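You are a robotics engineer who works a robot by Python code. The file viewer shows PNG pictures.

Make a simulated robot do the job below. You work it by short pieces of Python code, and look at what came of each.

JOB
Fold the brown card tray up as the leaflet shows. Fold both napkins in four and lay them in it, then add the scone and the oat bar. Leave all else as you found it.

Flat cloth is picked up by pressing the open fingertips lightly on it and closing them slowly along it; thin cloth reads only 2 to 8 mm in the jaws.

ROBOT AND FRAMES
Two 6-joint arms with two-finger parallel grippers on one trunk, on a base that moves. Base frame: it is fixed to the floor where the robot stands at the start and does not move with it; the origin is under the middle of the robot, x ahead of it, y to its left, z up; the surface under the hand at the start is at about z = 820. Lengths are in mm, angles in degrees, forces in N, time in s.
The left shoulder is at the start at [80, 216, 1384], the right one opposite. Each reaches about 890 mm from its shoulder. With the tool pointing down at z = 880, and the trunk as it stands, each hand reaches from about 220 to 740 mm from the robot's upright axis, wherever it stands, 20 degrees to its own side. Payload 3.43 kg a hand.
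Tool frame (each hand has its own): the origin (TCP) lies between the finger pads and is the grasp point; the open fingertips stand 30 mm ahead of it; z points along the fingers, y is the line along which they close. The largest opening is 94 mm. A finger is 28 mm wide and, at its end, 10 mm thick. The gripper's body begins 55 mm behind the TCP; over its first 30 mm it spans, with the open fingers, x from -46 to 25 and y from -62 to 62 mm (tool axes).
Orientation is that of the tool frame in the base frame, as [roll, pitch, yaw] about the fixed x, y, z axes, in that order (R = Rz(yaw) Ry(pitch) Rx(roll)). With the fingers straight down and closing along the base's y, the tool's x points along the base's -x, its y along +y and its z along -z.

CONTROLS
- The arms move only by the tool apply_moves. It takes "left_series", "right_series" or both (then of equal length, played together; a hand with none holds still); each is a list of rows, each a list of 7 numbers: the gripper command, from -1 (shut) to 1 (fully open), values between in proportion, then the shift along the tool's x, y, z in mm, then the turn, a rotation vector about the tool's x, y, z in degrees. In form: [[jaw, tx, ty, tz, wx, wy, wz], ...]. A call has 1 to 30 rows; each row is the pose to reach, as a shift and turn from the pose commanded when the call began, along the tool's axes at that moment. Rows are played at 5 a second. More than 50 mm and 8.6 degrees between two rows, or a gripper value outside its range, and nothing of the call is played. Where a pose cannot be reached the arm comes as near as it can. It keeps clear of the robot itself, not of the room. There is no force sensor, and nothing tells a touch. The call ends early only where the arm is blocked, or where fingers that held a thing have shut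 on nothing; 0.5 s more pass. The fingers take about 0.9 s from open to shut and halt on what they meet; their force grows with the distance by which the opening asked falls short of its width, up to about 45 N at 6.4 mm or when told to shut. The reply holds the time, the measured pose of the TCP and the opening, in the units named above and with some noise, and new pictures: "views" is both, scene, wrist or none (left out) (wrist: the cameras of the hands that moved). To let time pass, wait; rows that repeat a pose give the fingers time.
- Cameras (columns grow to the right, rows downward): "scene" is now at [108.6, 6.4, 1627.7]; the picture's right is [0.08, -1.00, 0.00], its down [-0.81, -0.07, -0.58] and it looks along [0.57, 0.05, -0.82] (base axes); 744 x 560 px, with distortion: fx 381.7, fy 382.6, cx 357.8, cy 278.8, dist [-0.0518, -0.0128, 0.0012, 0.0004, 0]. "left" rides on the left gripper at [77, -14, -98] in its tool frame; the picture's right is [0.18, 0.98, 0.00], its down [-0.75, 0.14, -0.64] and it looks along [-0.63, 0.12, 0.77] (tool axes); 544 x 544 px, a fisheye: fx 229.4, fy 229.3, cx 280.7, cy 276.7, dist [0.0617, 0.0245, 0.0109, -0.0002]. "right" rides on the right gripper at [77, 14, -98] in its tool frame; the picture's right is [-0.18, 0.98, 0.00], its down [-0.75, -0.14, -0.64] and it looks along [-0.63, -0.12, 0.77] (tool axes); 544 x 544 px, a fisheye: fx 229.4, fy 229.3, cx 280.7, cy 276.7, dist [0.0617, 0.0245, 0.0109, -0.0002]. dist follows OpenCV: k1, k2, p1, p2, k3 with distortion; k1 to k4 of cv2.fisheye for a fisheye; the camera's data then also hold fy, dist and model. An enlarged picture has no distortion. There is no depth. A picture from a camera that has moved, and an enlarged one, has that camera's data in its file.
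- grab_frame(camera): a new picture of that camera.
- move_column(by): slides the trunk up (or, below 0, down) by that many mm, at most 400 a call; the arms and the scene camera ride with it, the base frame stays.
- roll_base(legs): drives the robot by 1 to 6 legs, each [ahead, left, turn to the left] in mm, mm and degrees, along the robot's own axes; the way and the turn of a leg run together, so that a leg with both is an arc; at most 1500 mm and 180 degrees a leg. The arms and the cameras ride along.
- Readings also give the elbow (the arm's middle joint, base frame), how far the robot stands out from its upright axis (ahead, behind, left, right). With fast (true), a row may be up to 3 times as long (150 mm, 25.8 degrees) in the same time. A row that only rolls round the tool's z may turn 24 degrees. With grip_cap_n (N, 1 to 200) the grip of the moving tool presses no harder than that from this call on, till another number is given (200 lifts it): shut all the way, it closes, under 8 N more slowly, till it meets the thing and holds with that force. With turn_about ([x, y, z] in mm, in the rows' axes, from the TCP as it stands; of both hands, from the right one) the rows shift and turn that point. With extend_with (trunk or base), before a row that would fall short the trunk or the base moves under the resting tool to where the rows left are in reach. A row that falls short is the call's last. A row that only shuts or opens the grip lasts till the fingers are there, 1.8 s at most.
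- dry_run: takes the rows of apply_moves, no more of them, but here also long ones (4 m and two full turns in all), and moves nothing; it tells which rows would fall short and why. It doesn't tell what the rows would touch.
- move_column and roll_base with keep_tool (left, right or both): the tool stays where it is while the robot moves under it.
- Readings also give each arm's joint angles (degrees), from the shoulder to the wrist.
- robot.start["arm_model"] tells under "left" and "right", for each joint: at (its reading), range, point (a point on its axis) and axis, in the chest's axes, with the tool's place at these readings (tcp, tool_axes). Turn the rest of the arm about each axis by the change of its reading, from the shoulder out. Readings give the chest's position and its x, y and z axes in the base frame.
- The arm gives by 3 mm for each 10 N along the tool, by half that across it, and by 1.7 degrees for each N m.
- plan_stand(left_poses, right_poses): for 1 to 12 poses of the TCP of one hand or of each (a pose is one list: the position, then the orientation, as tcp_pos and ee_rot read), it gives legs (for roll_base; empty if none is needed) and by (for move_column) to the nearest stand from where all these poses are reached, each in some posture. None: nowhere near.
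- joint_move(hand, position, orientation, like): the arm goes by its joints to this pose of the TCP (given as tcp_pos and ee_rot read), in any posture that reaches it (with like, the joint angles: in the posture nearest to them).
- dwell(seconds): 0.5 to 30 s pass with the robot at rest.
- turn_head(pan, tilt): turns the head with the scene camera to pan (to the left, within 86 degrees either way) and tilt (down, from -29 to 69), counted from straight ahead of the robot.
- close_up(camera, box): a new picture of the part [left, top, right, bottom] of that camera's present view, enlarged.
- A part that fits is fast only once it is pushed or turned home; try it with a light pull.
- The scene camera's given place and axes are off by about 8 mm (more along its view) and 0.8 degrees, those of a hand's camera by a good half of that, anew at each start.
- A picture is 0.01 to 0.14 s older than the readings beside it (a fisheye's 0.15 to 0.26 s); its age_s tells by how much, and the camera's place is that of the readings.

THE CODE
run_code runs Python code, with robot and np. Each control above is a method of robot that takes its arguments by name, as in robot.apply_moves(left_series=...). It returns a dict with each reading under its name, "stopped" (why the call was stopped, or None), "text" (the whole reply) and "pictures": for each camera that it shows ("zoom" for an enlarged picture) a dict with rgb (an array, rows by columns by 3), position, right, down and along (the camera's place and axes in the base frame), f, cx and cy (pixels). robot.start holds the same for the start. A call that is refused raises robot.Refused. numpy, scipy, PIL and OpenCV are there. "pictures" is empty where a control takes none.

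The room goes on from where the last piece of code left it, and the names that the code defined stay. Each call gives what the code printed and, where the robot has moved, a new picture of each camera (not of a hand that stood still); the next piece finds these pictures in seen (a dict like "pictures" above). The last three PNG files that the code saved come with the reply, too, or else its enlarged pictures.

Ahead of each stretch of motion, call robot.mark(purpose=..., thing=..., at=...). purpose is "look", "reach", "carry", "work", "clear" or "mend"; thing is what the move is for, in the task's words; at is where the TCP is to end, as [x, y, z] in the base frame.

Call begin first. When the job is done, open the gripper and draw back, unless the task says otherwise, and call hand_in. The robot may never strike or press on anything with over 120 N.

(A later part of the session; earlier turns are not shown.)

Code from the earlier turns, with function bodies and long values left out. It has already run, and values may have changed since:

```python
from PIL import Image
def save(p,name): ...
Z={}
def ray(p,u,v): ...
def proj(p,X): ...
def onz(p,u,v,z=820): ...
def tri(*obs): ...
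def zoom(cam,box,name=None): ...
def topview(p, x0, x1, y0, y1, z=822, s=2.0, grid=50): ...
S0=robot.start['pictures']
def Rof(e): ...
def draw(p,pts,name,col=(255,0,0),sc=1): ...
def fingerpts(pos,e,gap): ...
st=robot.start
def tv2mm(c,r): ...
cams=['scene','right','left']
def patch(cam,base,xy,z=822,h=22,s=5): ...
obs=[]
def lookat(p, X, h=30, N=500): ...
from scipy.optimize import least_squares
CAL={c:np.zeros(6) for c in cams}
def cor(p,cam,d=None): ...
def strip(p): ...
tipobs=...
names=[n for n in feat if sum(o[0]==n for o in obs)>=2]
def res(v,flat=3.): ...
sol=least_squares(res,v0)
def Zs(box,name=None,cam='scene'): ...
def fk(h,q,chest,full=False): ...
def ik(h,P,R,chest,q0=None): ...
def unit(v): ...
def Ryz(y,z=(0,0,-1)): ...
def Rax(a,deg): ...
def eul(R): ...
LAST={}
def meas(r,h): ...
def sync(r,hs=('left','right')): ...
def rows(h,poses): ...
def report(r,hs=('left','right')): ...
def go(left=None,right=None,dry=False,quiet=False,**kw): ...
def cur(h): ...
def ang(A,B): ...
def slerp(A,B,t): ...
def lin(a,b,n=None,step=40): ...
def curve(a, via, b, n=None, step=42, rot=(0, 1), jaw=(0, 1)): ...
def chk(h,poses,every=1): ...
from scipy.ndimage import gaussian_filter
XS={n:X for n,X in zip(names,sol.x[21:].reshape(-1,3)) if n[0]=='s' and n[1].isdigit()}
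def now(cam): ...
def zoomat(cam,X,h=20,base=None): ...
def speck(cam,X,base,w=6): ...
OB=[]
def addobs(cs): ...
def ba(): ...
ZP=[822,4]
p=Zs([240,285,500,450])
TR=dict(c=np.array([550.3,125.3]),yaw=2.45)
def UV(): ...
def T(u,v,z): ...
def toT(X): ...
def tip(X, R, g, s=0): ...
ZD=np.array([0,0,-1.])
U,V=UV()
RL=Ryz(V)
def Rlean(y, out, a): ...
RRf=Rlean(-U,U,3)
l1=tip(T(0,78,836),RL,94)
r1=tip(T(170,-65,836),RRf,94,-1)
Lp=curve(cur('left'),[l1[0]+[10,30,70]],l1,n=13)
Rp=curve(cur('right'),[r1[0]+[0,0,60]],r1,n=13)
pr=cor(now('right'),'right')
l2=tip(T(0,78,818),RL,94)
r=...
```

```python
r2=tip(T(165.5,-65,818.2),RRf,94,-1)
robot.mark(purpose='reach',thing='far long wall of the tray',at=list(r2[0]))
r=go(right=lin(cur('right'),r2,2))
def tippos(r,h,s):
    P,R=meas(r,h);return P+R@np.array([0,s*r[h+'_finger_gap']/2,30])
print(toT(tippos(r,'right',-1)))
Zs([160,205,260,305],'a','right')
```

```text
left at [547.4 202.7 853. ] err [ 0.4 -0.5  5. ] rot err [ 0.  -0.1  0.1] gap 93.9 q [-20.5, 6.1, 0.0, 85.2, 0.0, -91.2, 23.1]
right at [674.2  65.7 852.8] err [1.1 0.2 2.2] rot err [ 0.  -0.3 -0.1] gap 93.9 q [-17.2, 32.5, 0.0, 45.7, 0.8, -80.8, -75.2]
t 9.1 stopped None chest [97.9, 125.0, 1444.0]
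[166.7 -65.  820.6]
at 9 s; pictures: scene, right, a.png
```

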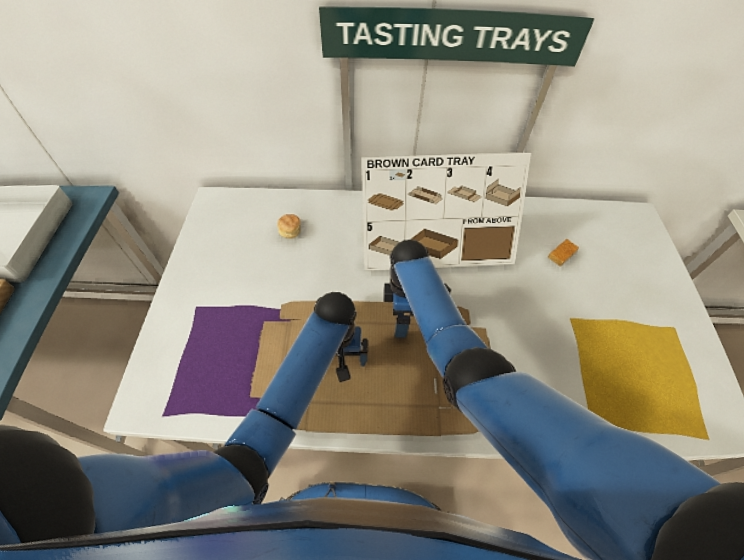

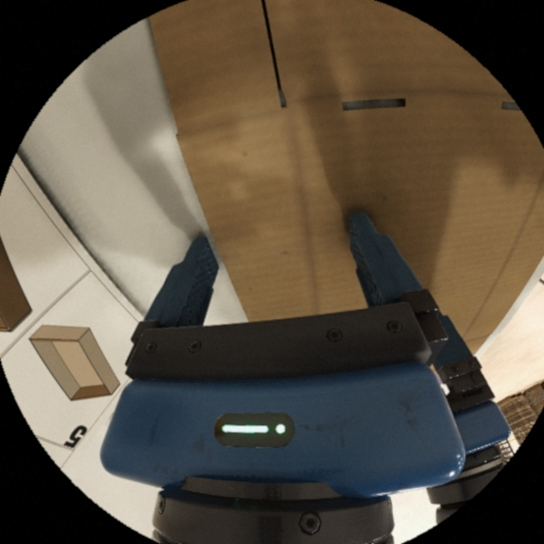

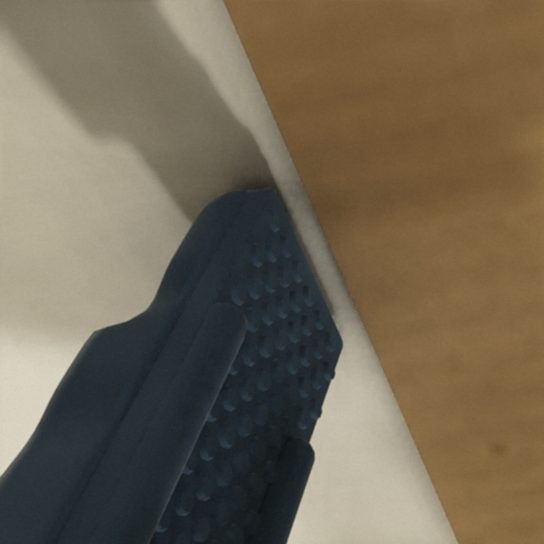

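```python
def arcpts(spec,z0):
    return [((62-d)*np.cos(np.radians(t)),z0+(62-d)*np.sin(np.radians(t))) for t,d in spec]
pts=arcpts([(0,1),(0,3),(1.5,3.2),(4,3.4),(8,3.6),(14,3.8),(21,4),(29,4),(38,4.5),(47,5.5),(56,7),(66,10)],818.6)
P=[tip(T(101.7+a,-65,z),RRf,94,-1) for a,z in pts]
robot.mark(purpose='work',thing='fold the far long wall up',at=list(P[-1][0]))
r=go(right=P)
print(toT(tippos(r,'right',-1)))
```

```text
left at [547.2 202.3 853. ] err [ 0.2 -0.9  5. ] rot err [ 0.  -0.1 -0. ] gap 93.9 q [-20.5, 6.1, 0.0, 85.2, 0.0, -91.3, 22.9]
right at [629.9  63.5 899.4] err [-0.6 -0.2  0.9] rot err [ 0.1 -0.2 -0.2] gap 93.9 q [-18.5, 21.5, 0.0, 72.1, 0.9, -96.3, -73.8]
t 12.0 stopped None chest [97.9, 124.8, 1443.9]
[122.3 -65.2 867.1]
at 12 s; pictures: scene, right
```

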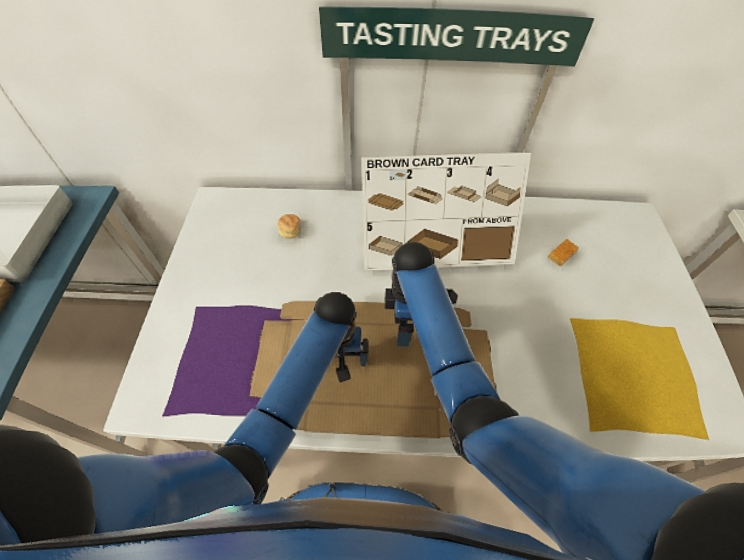

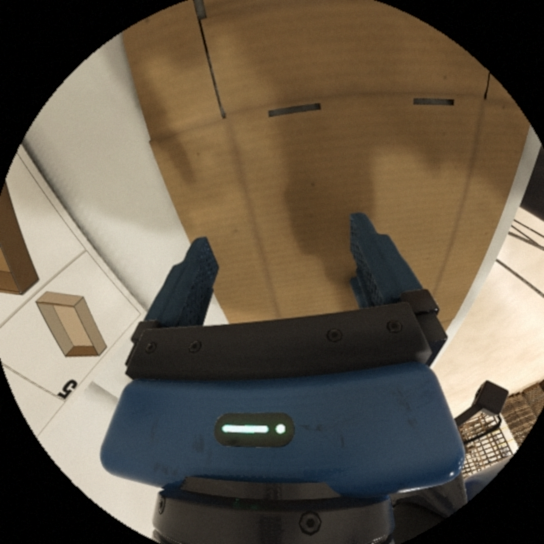

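```python
for c in cams:
    base=cor(now(c),c)
    for n,X in XS.items():
        try: s=speck(c,np.r_[X[:2],822.5],base,w=9)
        except robot.Refused: s=None
        if s: print(c,n,s[2],round(s[3],2))
p=Zs([240,285,500,450])
Image.fromarray(topview(p,330,760,-200,440,z=822.5,s=2.2)).save('b.png')
Image.fromarray(topview(cor(now('right'),'right'),600,760,-130,160,z=822.5,s=4,grid=10)).save('a.png')
```

```text
scene s6 [ 2.6 -1.9  0. ] 0.12
scene s7 [ 2.2 -0.8  0. ] 0.13
right s1 [-4.7 -2.9  0. ] 0.09
right s2 [-4.4 -1.6  0. ] 0.15
right s9 [-5.6  0.6  0. ] 0.13
left s2 [-3.9  0.9  0. ] 0.15
left s7 [ 2.7 -1.1  0. ] 0.13
at 12 s; pictures: b.png, a.png
```

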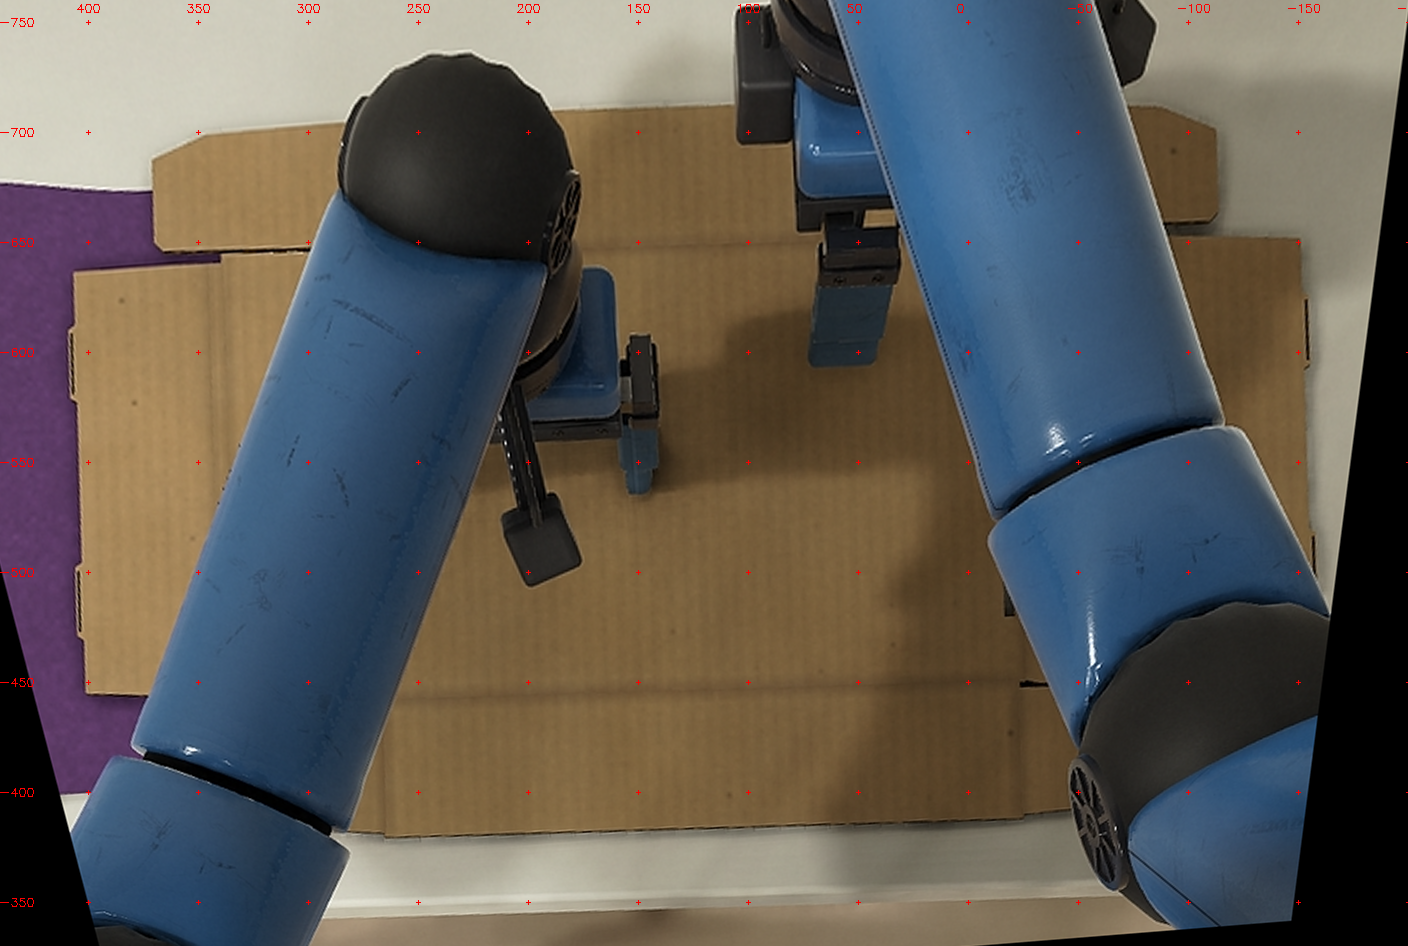

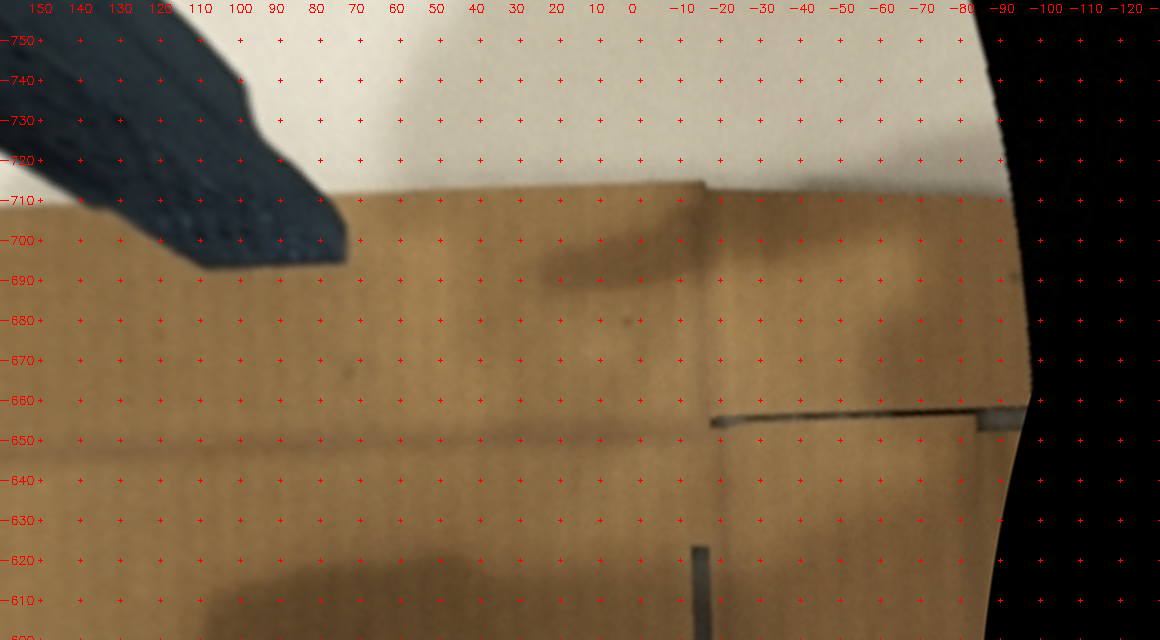

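```python
def segd(a,b,c,d):
    t=np.linspace(0,1,25)[:,None];A=a+(b-a)*t;B=c+(d-c)*t
    return np.linalg.norm(A[:,None]-B[None],axis=2).min()
def armpts(h,pose):
    r=LAST['r'];ch=np.array(r['chest position']);A=np.array(r['chest axes']).T
    q,e=ik(h,A.T@(pose[0]-ch),A.T@pose[1],np.zeros(3),r[h+'_joint angles'])
    P,R,pts=fk(h,q,np.zeros(3),True);pts=pts@A.T+ch
    return [pts[1],pts[3],pts[5],pose[0]-pose[1][:,2]*100],e
def clear(lp,rp):
    a,e1=armpts('left',lp);b,e2=armpts('right',rp)
    D=np.array([[segd(a[i],a[i+1],b[j],b[j+1]) for j in range(3)] for i in range(3)])
    # gripper boxes
    def box(p):
        g=[]
        for (x0,x1,y0,y1,z0,z1) in [(-14,14,-p[2]/2-12,-p[2]/2,-30,30),(-14,14,p[2]/2,p[2]/2+12,-30,30),(-25,25,-65,65,-110,-40),(-60,0,-35,35,-120,-60),(60,100,-35,35,-125,-85)]:
            G=np.array(np.meshgrid(np.linspace(x0,x1,5),np.linspace(y0,y1,9),np.linspace(z0,z1,5))).reshape(3,-1).T
            g.append(G)
        return np.vstack(g)@p[1].T+p[0]
    A,B=box(lp),box(rp)
    from scipy.spatial import cKDTree
    return dict(axes=round(D.min()),grip=round(cKDTree(A).query(B)[0].min()),ik=(round(e1,1),round(e2,1)))
TR=dict(c=np.array([548.0,125.4]),yaw=1.4);U,V=UV()
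RL=Ryz(V);RRf=Rlean(-U,U,3)
for hu,hv,pv in [(-60,12,-48),(-60,25,-48),(-70,20,-45),(-45,35,-45)]:
    H=tip(T(hu,hv,823),RL,94)
    print(hu,hv,pv,clear(H,tip(T(165,pv,821),RRf,94,-1)),clear(H,tip(T(110,pv,865),RRf,50,-1)),clear(H,tip(T(75,pv,858),RRf,40,-1)))
pr=cor(now('right'),'right')
print(toT([714.8,-15,0]),toT([709.3,150,0]),toT([650.6,40,0]))
```

```text
-60 12 -48 {'axes': 126, 'grip': 58, 'ik': (0.0, 0.0)} {'axes': 120, 'grip': 24, 'ik': (0.0, 0.0)} {'axes': 108, 'grip': 7, 'ik': (0.0, 0.0)}
-60 25 -48 {'axes': 137, 'grip': 59, 'ik': (0.0, 0.0)} {'axes': 131, 'grip': 27, 'ik': (0.0, 0.0)} {'axes': 119, 'grip': 15, 'ik': (0.0, 0.0)}
-70 20 -45 {'axes': 135, 'grip': 68, 'ik': (0.0, 0.0)} {'axes': 128, 'grip': 34, 'ik': (0.0, 0.0)} {'axes': 116, 'grip': 8, 'ik': (0.0, 0.0)}
-45 35 -45 {'axes': 138, 'grip': 47, 'ik': (0.0, 0.0)} {'axes': 133, 'grip': 22, 'ik': (0.0, 0.0)} {'axes': 121, 'grip': 12, 'ik': (0.0, 0.0)}
[ 163.3 -144.4    0. ] [161.9  20.7   0. ] [100.5 -87.9   0. ]
at 12 s; pictures: none, as the robot has not moved
```

```python
TR=dict(c=np.array([547.2,124.8]),yaw=1.8);U,V=UV()
RL=Ryz(V);RRf=Rlean(-U,U,4);G=60
H=tip(T(-65,28,827),RL,94);H2=tip(T(-65,28,813.5),RL,94)
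a=cur('left');up=(a[0]+[0,0,14],a[1],94)
Lp=[(a[0]+[0,0,7],a[1],94)]+curve(up,[],tip(T(-65,28,831),RL,94),n=4)+lin(tip(T(-65,28,831),RL,94),H2,3)
r1=tip(T(167,-48,828),RRf,G,-1)
Rp=curve(cur('right'),[r1[0]+[0,0,25]],r1,n=6,jaw=(0,.6))+[tip(T(167,-48,824),RRf,G,-1)]
print(clear(H2,tip(T(78,-48,858),RRf,G,-1)))
robot.mark(purpose='mend',thing='hold the tray base in line with the far wall push',at=list(H2[0]))
r=go(Lp,Rp)
print(toT(tippos(r,'right',-1)))
pr=cor(now('right'),'right')
Image.fromarray(topview(pr,640,760,-60,160,z=822.5,s=5,grid=10)).save('a.png')
```

```text
{'axes': 126, 'grip': 17, 'ik': (0.0, 0.0)}
left at [481.  150.3 852.9] err [-0.4 -0.4  9.4] rot err [ 0.  -0.2 -0.2] gap 93.9 q [-32.2, 0.3, 0.0, 92.0, -0.1, -92.2, 33.8]
right at [688.7  81.1 856.5] err [ 0.9 -0.1  0.5] rot err [ 0.  -0.2  0.1] gap 59.8 q [-18.2, 39.3, 0.0, 33.9, 1.1, -76.9, -74.0]
t 14.5 stopped None chest [97.2, 125.4, 1444.0]
[167.9 -48.1 824.6]
at 14 s; pictures: scene, right, left, a.png
```

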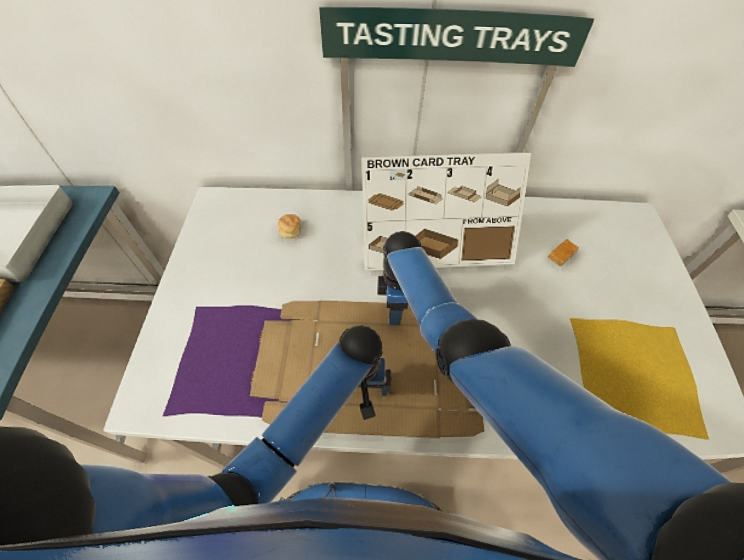

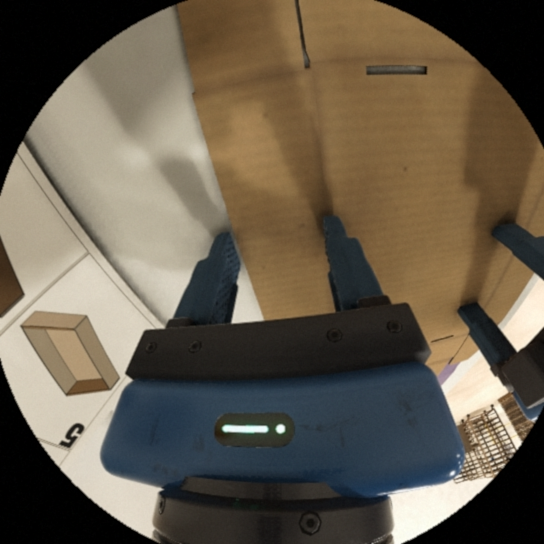

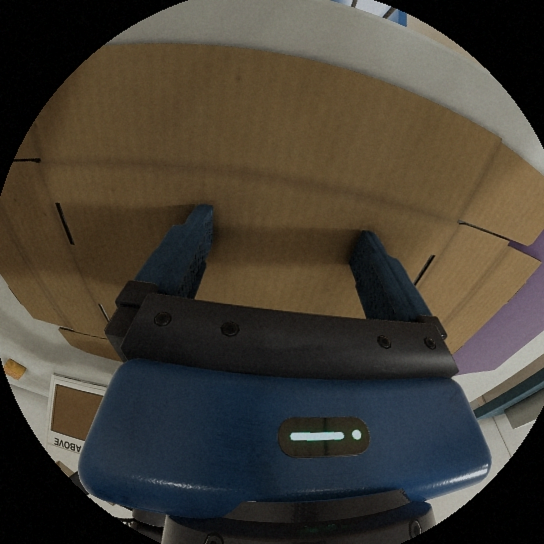

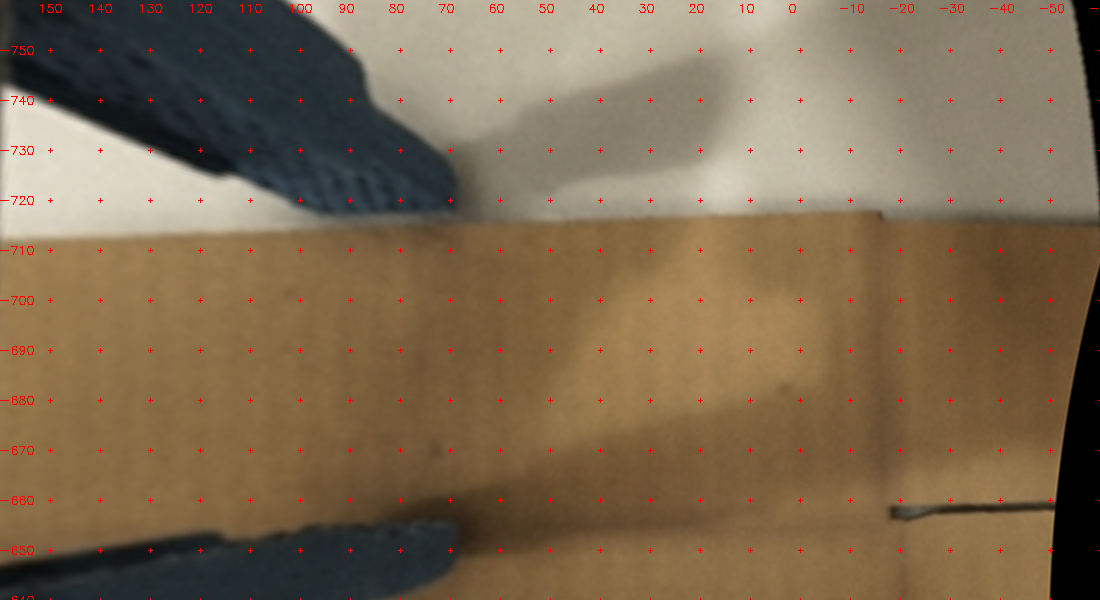

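```python
TR=dict(c=np.array([549.7,124.8]),yaw=1.9);U,V=UV()
RRf=Rlean(-U,U,4)
off=0.9
pts=[(64.5,821),(64,819.2)]+arcpts([(0,1),(0,3),(1.5,3.2),(4,3.4),(8,3.6),(12,3.8)],819.2)
P=[tip(T(101.7+a-off,-48,z),RRf,G,-1) for a,z in pts]
robot.mark(purpose='work',thing='fold the far long wall up',at=list(P[-1][0]))
r=go(right=P)
print(toT(tippos(r,'right',-1)))
Zs([180,200,280,300],'a','right')
pr=cor(now('right'),'right')
Image.fromarray(topview(pr,640,760,-60,160,z=822.5,s=5,grid=10)).save('b.png')
```

```text
left at [480.9 150.2 852.9] err [-0.5 -0.5  9.4] rot err [ 0.  -0.1 -0.3] gap 93.9 q [-32.3, 0.2, 0.0, 92.2, 0.0, -92.3, 33.8]
right at [684.1  81.  863.1] err [ 3.  -0.1 -0.2] rot err [ 0.  -0.6 -0.1] gap 60.6 q [-18.4, 36.1, 0.0, 41.2, 1.0, -80.6, -73.6]
t 16.4 stopped None chest [98.4, 125.3, 1443.9]
[161.3 -48.3 831.4]
at 16 s; pictures: scene, right, a.png, b.png
```

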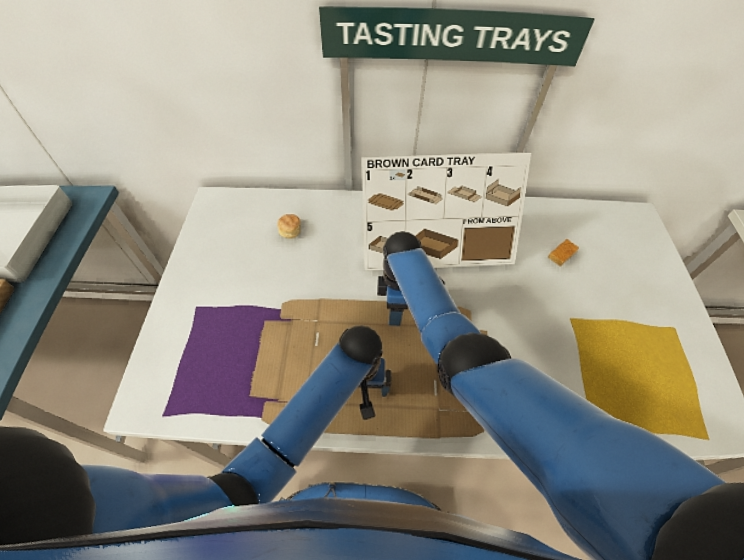

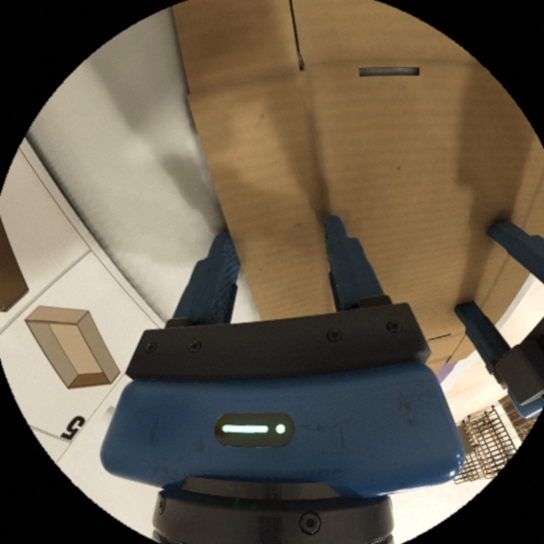

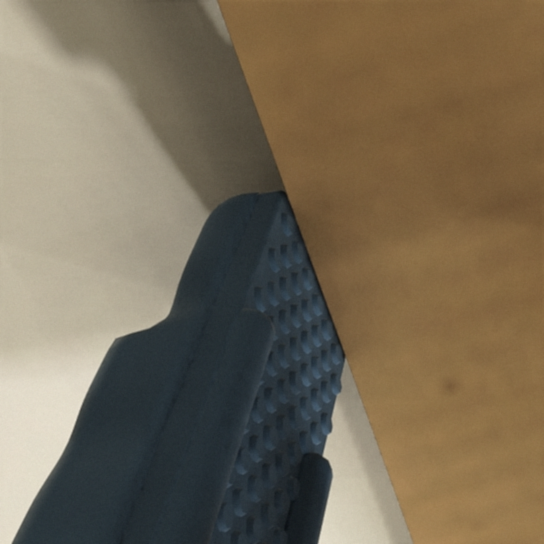

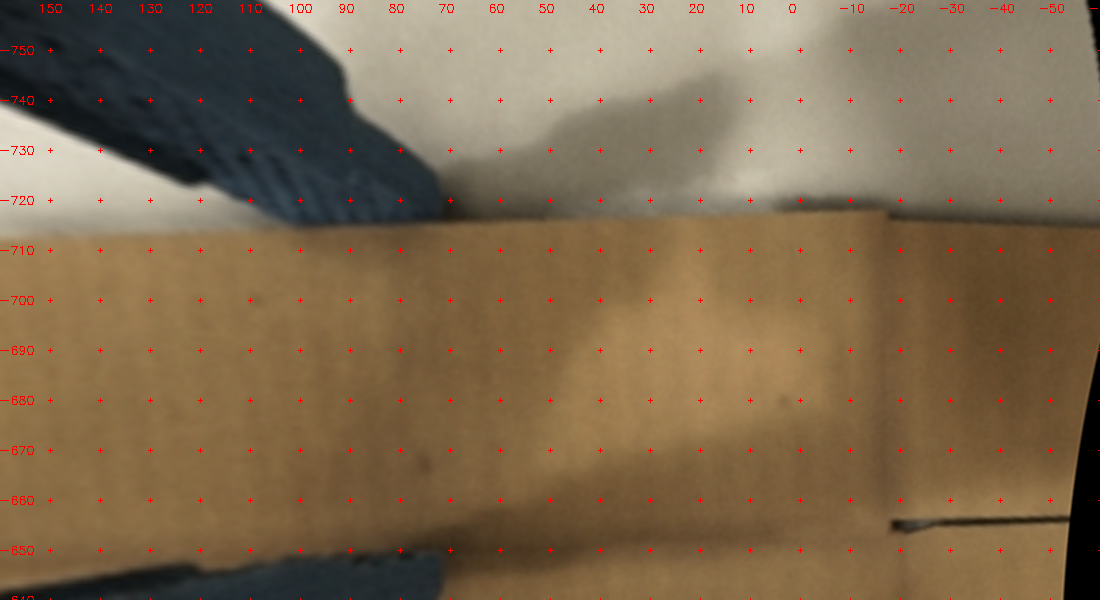

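```python
pts=arcpts([(18,3.8),(25,3.8),(33,3.8),(41,4),(49,4.5),(57,6),(66,9)],819.2)+[(12,866),(1,863),(-11,861),(-21,860),(-21,860),(-10,862),(4,863)]
P=[tip(T(101.7+a-off,-48,z),RRf,G,-1) for a,z in pts]
r=go(right=P)
print(toT(tippos(r,'right',-1)))
Zs([250,280,500,450],'a')
```

```text
left at [480.8 150.1 852.9] err [-0.6 -0.6  9.4] rot err [ 0.  -0.2 -0.3] gap 93.9 q [-32.2, 0.2, 0.0, 92.0, 0.0, -92.2, 33.7]
right at [628.7  79.2 896. ] err [ 0.5 -0.2  1. ] rot err [-0.1 -0.1 -0.1] gap 59.8 q [-20.1, 23.1, 0.0, 68.9, 1.2, -95.8, -71.6]
t 19.7 stopped None chest [97.1, 125.2, 1443.9]
[105.2 -48.3 864. ]
at 20 s; pictures: scene, right, a.png
```

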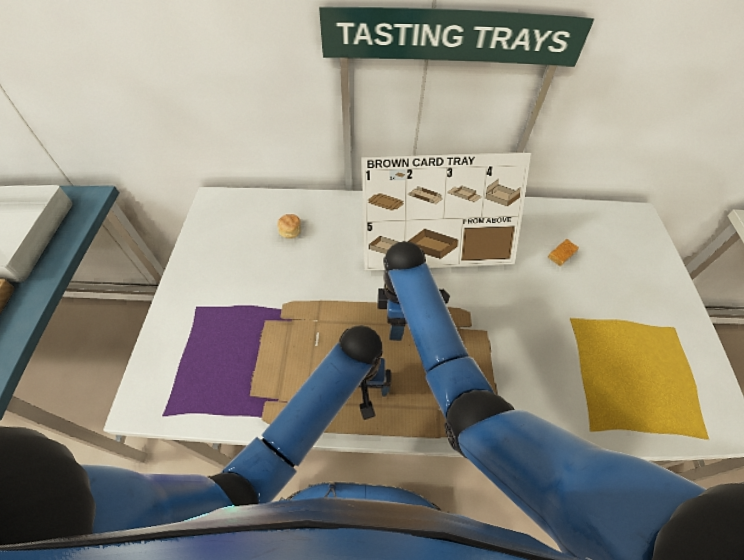

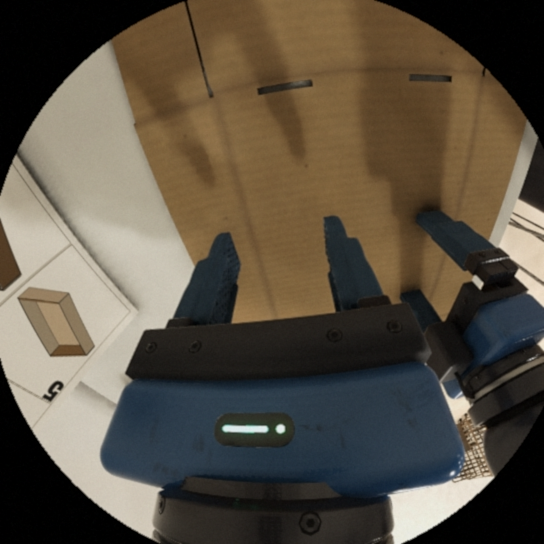

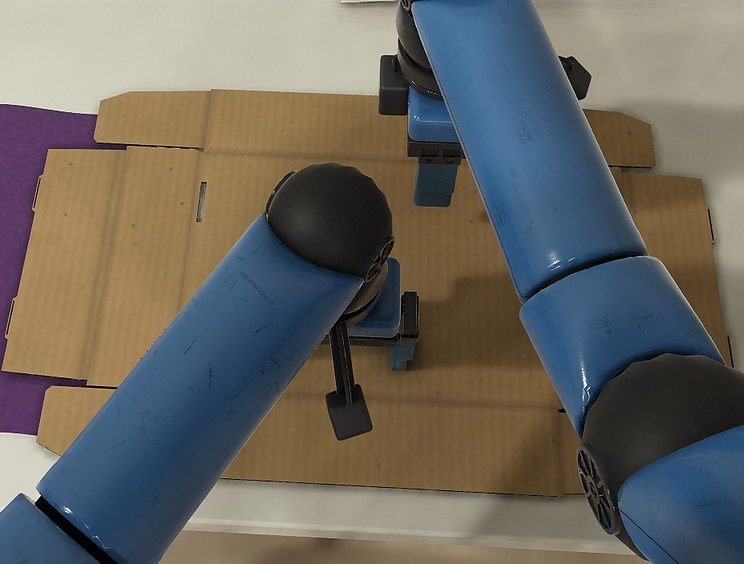

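```python
p=Zs([240,285,500,450])
Image.fromarray(topview(p,330,760,-200,440,z=822.5,s=2.2)).save('b.png')
pr=cor(now('right'),'right')
Image.fromarray(topview(pr,600,760,-130,160,z=822.5,s=4,grid=10)).save('a.png')
import os,glob
print(sorted(glob.glob('*'))[-25:])
p=zoomat('right',[715,-15,823],16); save(p,'c.png')
```

```text
['a.png', 'b.png', 'bl_l.png', 'bl_r.png', 'blank.png', 'c.png', 'l1.png', 'l12.png', 'l34.png', 'l56.png', 'lz.png', 'now.json', 'pics', 'printed.txt', 'r1.png', 'r2.png', 'rz.png', 'top_left.png', 'top_right.png', 'top_s.png']
at 20 s; pictures: b.png, a.png, c.png
```

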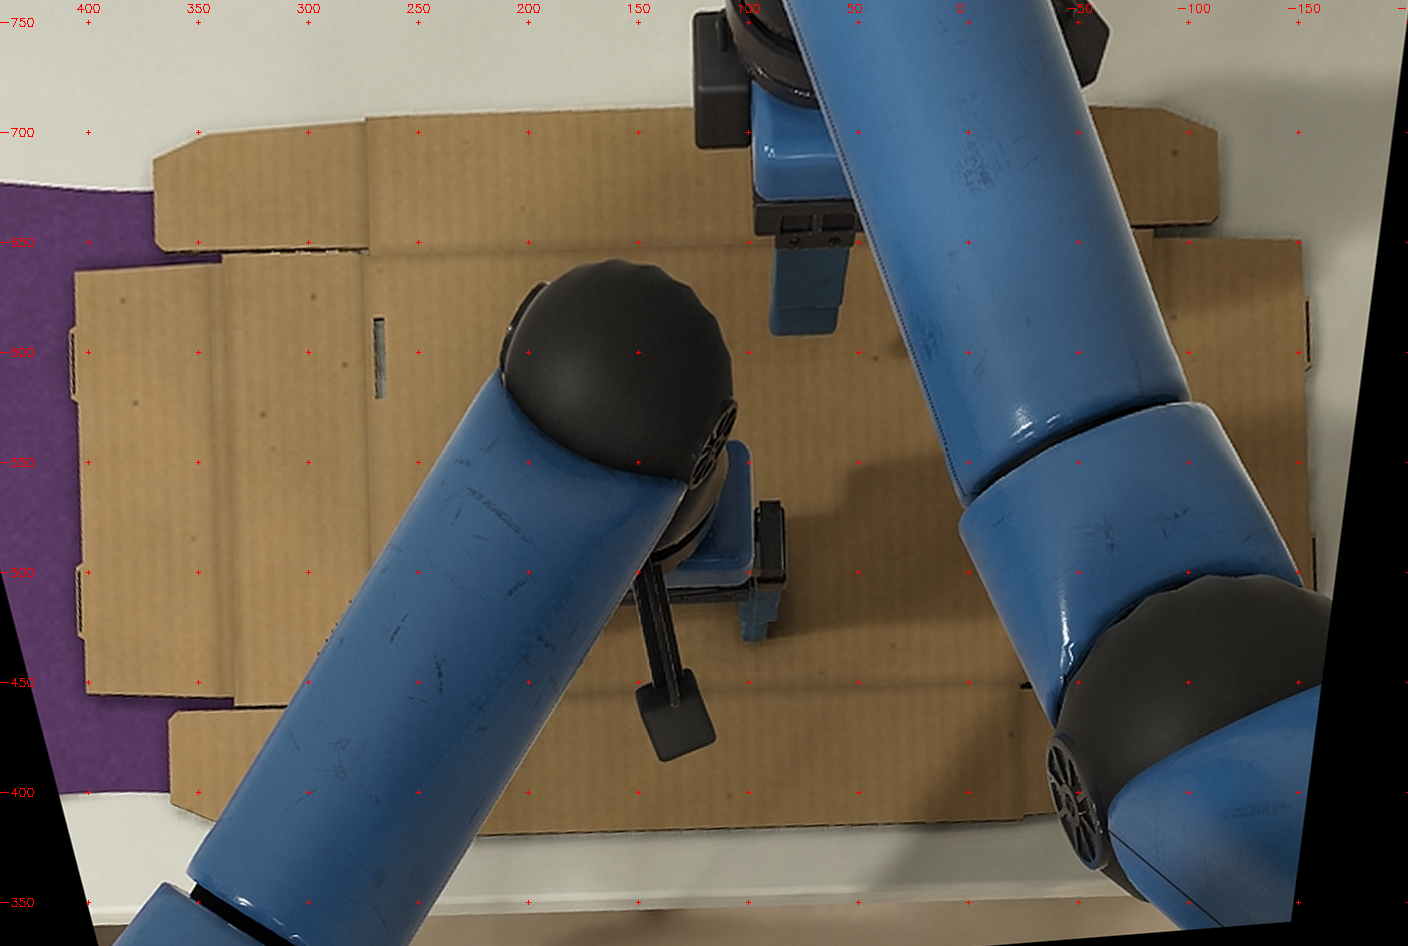

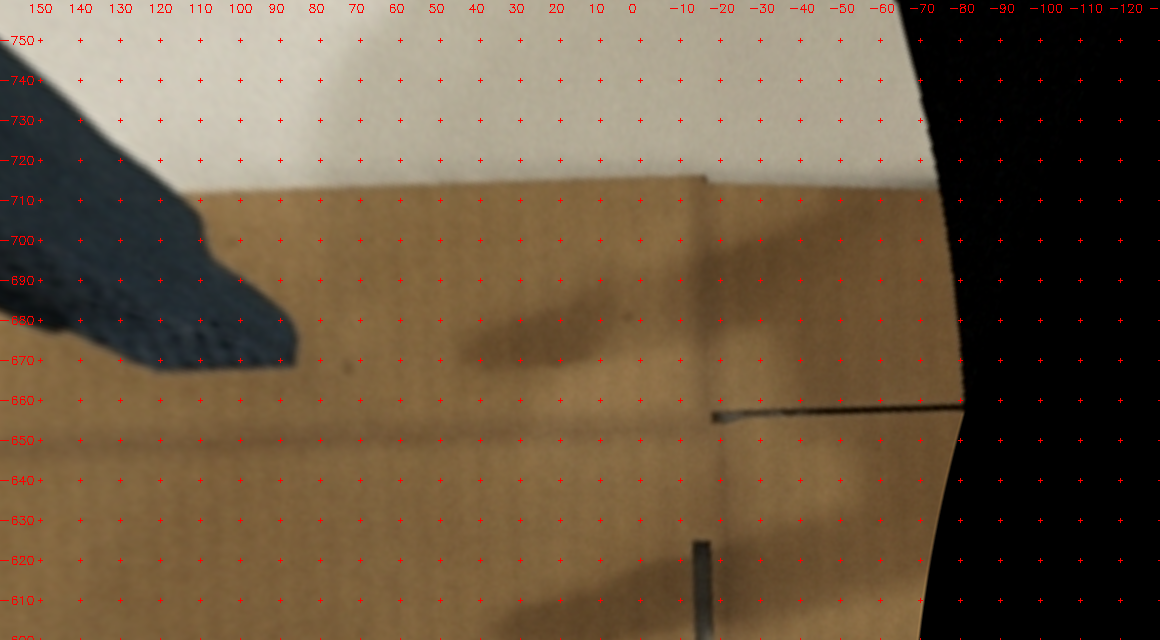

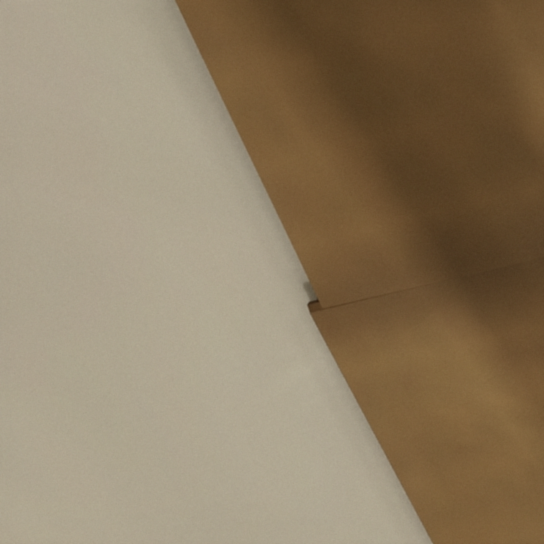

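```python
RRf=Rlean(-U,U,3.3);uh=100.5-0.9
def arc2(spec,z0=820.1,L=63): return [((L-d)*np.cos(np.radians(t)),z0+(L-d)*np.sin(np.radians(t))) for t,d in spec]
r1=tip(T(uh+66.5,-48,826),RRf,G,-1)
A=curve(cur('right'),[r1[0]+[0,0,30]],r1,n=5)+[tip(T(uh+66,-48,819),RRf,G,-1)]
H2=tip(T(-65,28,810.5),RL,94)
robot.mark(purpose='mend',thing='far long wall of the tray',at=list(A[-1][0]))
r=go(lin(cur('left'),H2,6),A)
print(toT(tippos(r,'right',-1)))
pts=[(62,818.8),(58.5,819)]+arc2([(5,6),(14,7),(26,8),(40,8)])
P=[tip(T(uh+a,-48,z),RRf,G,-1) for a,z in pts]
robot.mark(purpose='work',thing='fold the far long wall up',at=list(P[-1][0]))
r=go(right=P)
print(toT(tippos(r,'right',-1)))
Zs([180,200,280,300],'a','right')
```

```text
left at [481.  150.  852.8] err [-2.8 -0.6 12.3] rot err [ 0.  -0.1 -0.3] gap 93.9 q [-32.0, 0.6, 0.0, 91.4, 0.1, -92.1, 33.5]
right at [688.   81.1 852.3] err [-0.6 -0.3  1.6] rot err [-0.1 -0.   0. ] gap 59.4 q [-18.2, 40.5, 0.0, 30.6, 1.0, -74.5, -73.9]
t 21.9 stopped None chest [94.0, 125.2, 1444.1]
[164.7 -48.3 820.6]
left at [481.2 150.  852.8] err [-2.6 -0.6 12.3] rot err [-0.   0.1 -0.4] gap 93.9 q [-32.1, 0.5, 0.0, 91.6, 0.2, -92.4, 33.5]
right at [671.1  80.8 889.9] err [6.4 0.2 2.8] rot err [ 0.  -1.4 -0.2] gap 61.2 q [-18.9, 30.3, 0.0, 56.2, 0.6, -88.5, -72.9]
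t 23.4 stopped None chest [96.3, 125.3, 1444.0]
[149.5 -48.1 858.9]
at 23 s; pictures: scene, right, a.png
```

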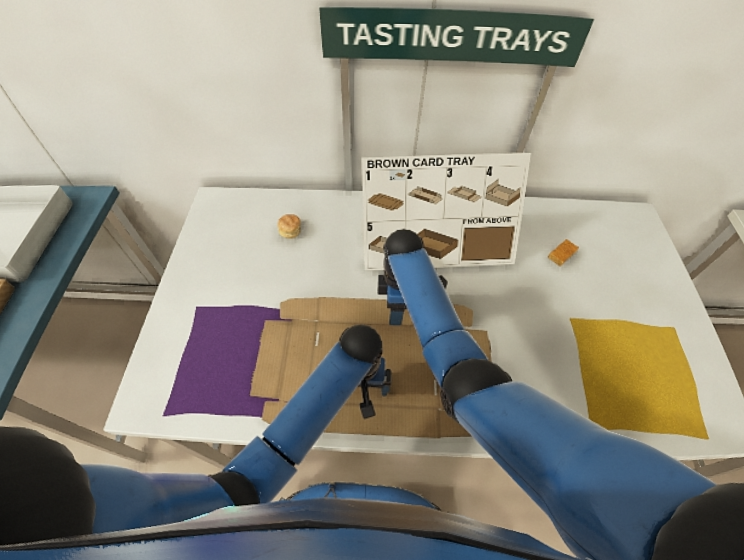

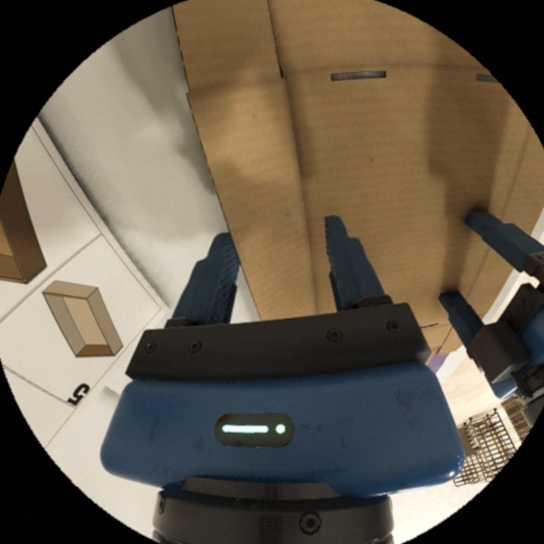

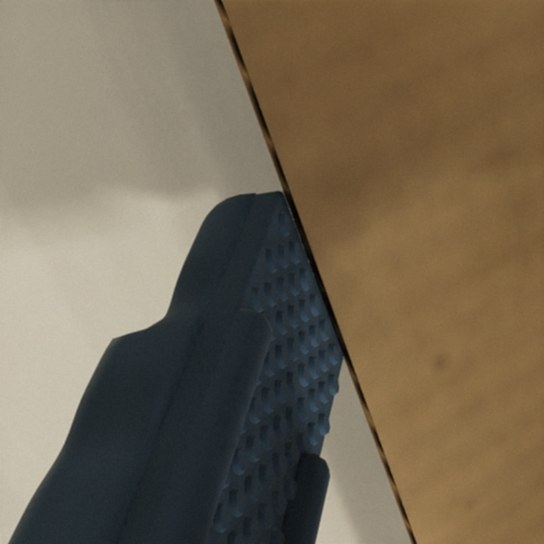

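```python
pts=arc2([(52,7.5),(64,7.5),(76,8)])
P=[tip(T(uh+a,-48,z),RRf,G,-1) for a,z in pts]
r=go(right=P)
print(toT(tippos(r,'right',-1)))
Zs([180,200,280,300],'a','right')
```

```text
left at [482.4 149.7 852.8] err [-1.4 -0.9 12.3] rot err [ 0.  -0.1 -0.3] gap 93.9 q [-32.0, 0.7, 0.0, 91.4, 0.0, -92.1, 33.5]
right at [635.5  79.7 904.7] err [-0.4  0.1 -0.4] rot err [-0.1 -0.1  0. ] gap 59.8 q [-20.0, 24.0, 0.0, 69.0, 1.0, -96.2, -71.8]
t 24.4 stopped None chest [95.5, 125.1, 1443.9]
[112.4 -48.  873.1]
at 24 s; pictures: scene, right, a.png
```

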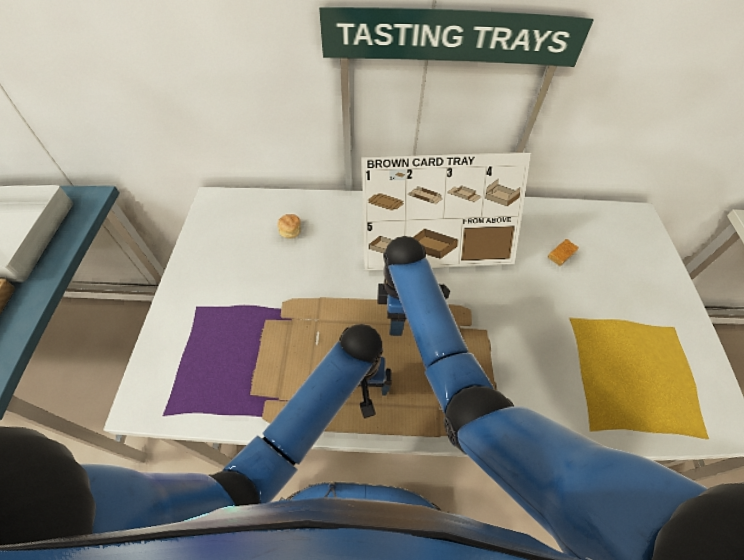

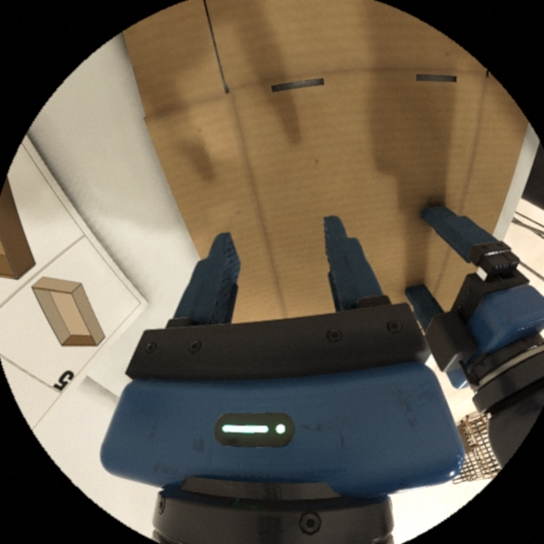

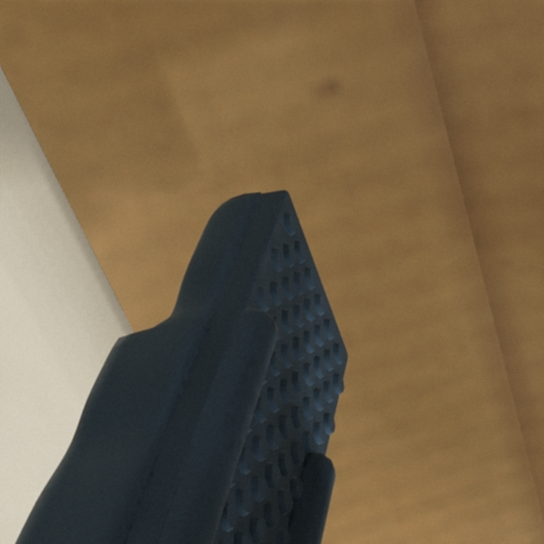

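```python
p=Zs([240,285,500,450])
Image.fromarray(topview(p,330,760,-200,440,z=822.5,s=2.2)).save('b.png')
pr=cor(now('right'),'right')
Image.fromarray(topview(pr,600,760,-130,160,z=822.5,s=4,grid=10)).save('a.png')
p=Zs([265,285,345,345],'c')
```

```text
at 24 s; pictures: b.png, a.png, c.png
```

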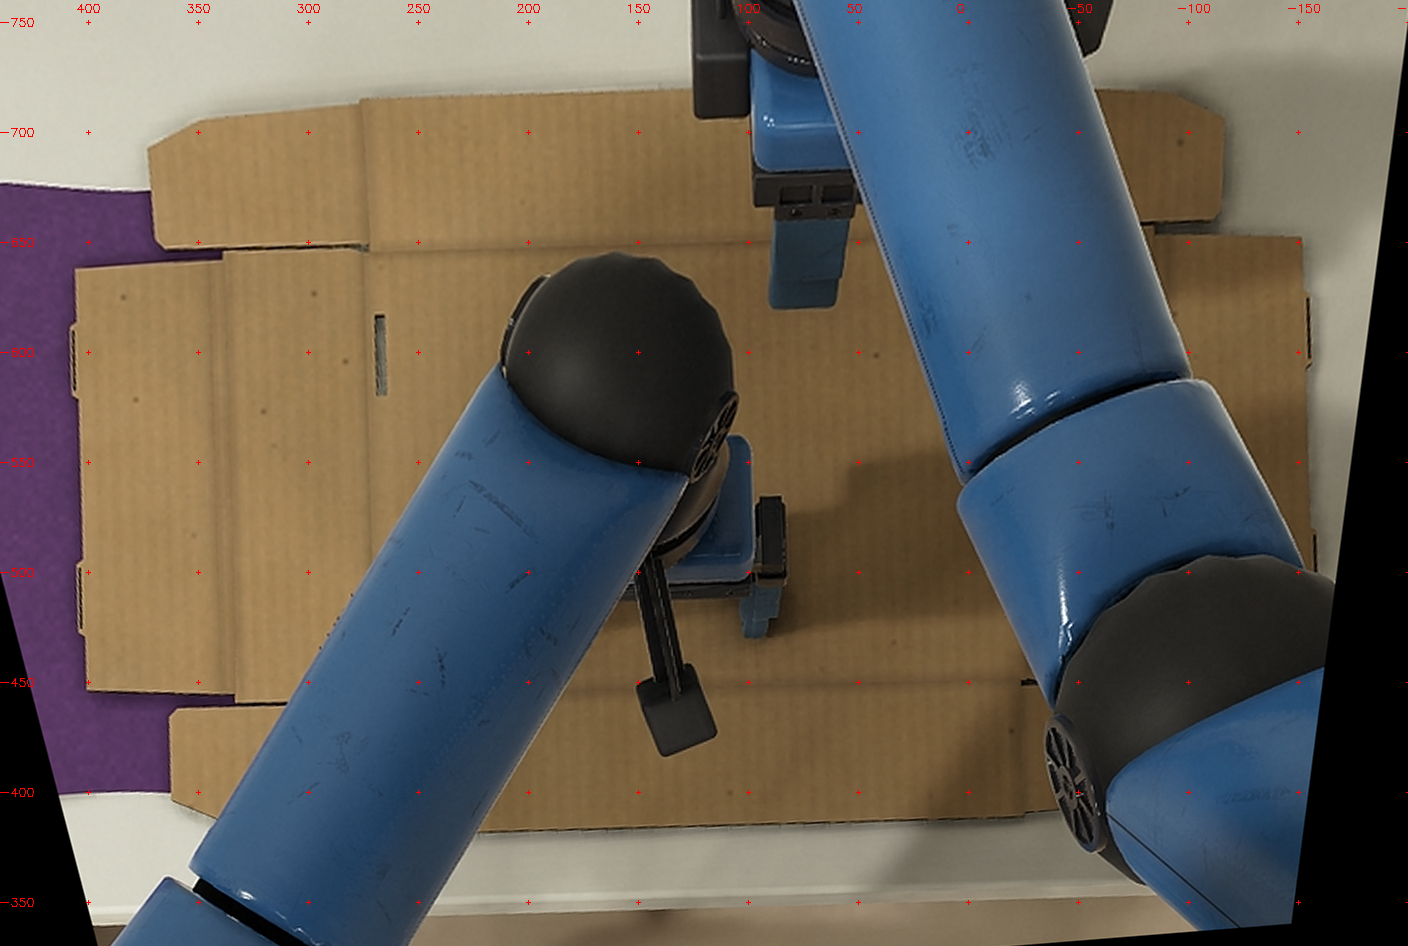

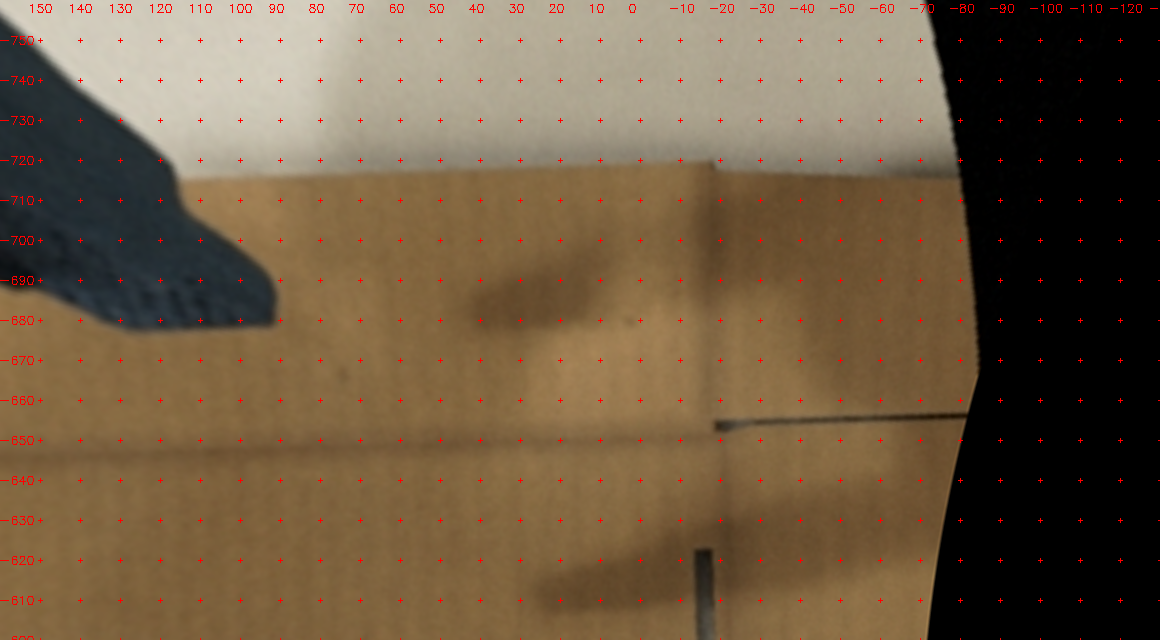

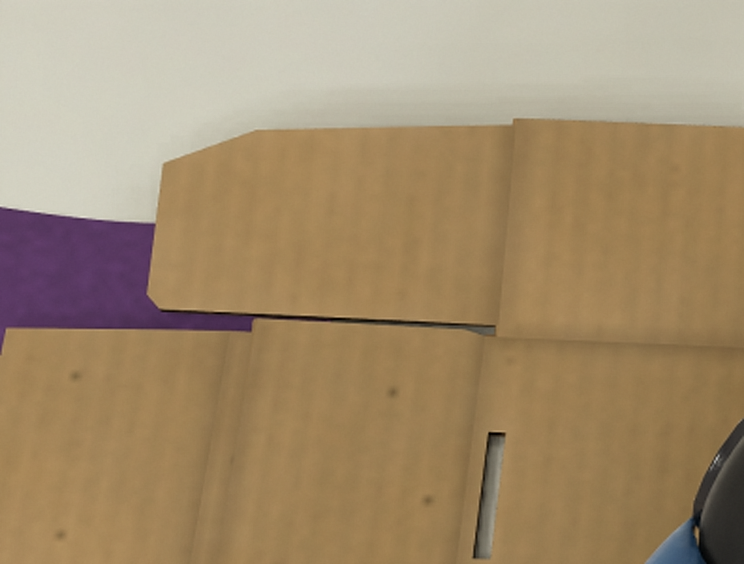

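```python
RRf=Rlean(-U,U,4)
f=lambda a,z: tip(T(uh+a,-48,z),RRf,G,-1)
A=curve(cur('right'),[f(62,872)[0],f(68,850)[0]],f(66,825),n=5)
pts=[(59,826),(52.7,834),(46.3,844.5),(36.8,853.5),(26.4,860),(13,862),(0,861.5),(-9,860.3),(-17,858),(-23,855.5)]
P=[f(a,z) for a,z in pts]
robot.mark(purpose='work',thing='fold the far long wall up',at=list(P[-1][0]))
r=go(right=A+P)
print(toT(tippos(r,'right',-1)))
Zs([250,280,500,450],'a')
```

```text
left at [482.4 149.7 852.8] err [-1.4 -0.9 12.3] rot err [ 0.  -0.1 -0.3] gap 93.9 q [-32.0, 0.7, 0.0, 91.5, 0.0, -92.2, 33.5]
right at [603.1  78.8 890.3] err [3.1 0.4 2.8] rot err [ 0.  -1.  -0.1] gap 60.3 q [-21.2, 18.4, 0.0, 75.0, 1.0, -96.3, -70.5]
t 27.9 stopped None chest [95.9, 125.1, 1444.0]
[ 80.4 -47.8 858.8]
at 28 s; pictures: scene, right, a.png
```

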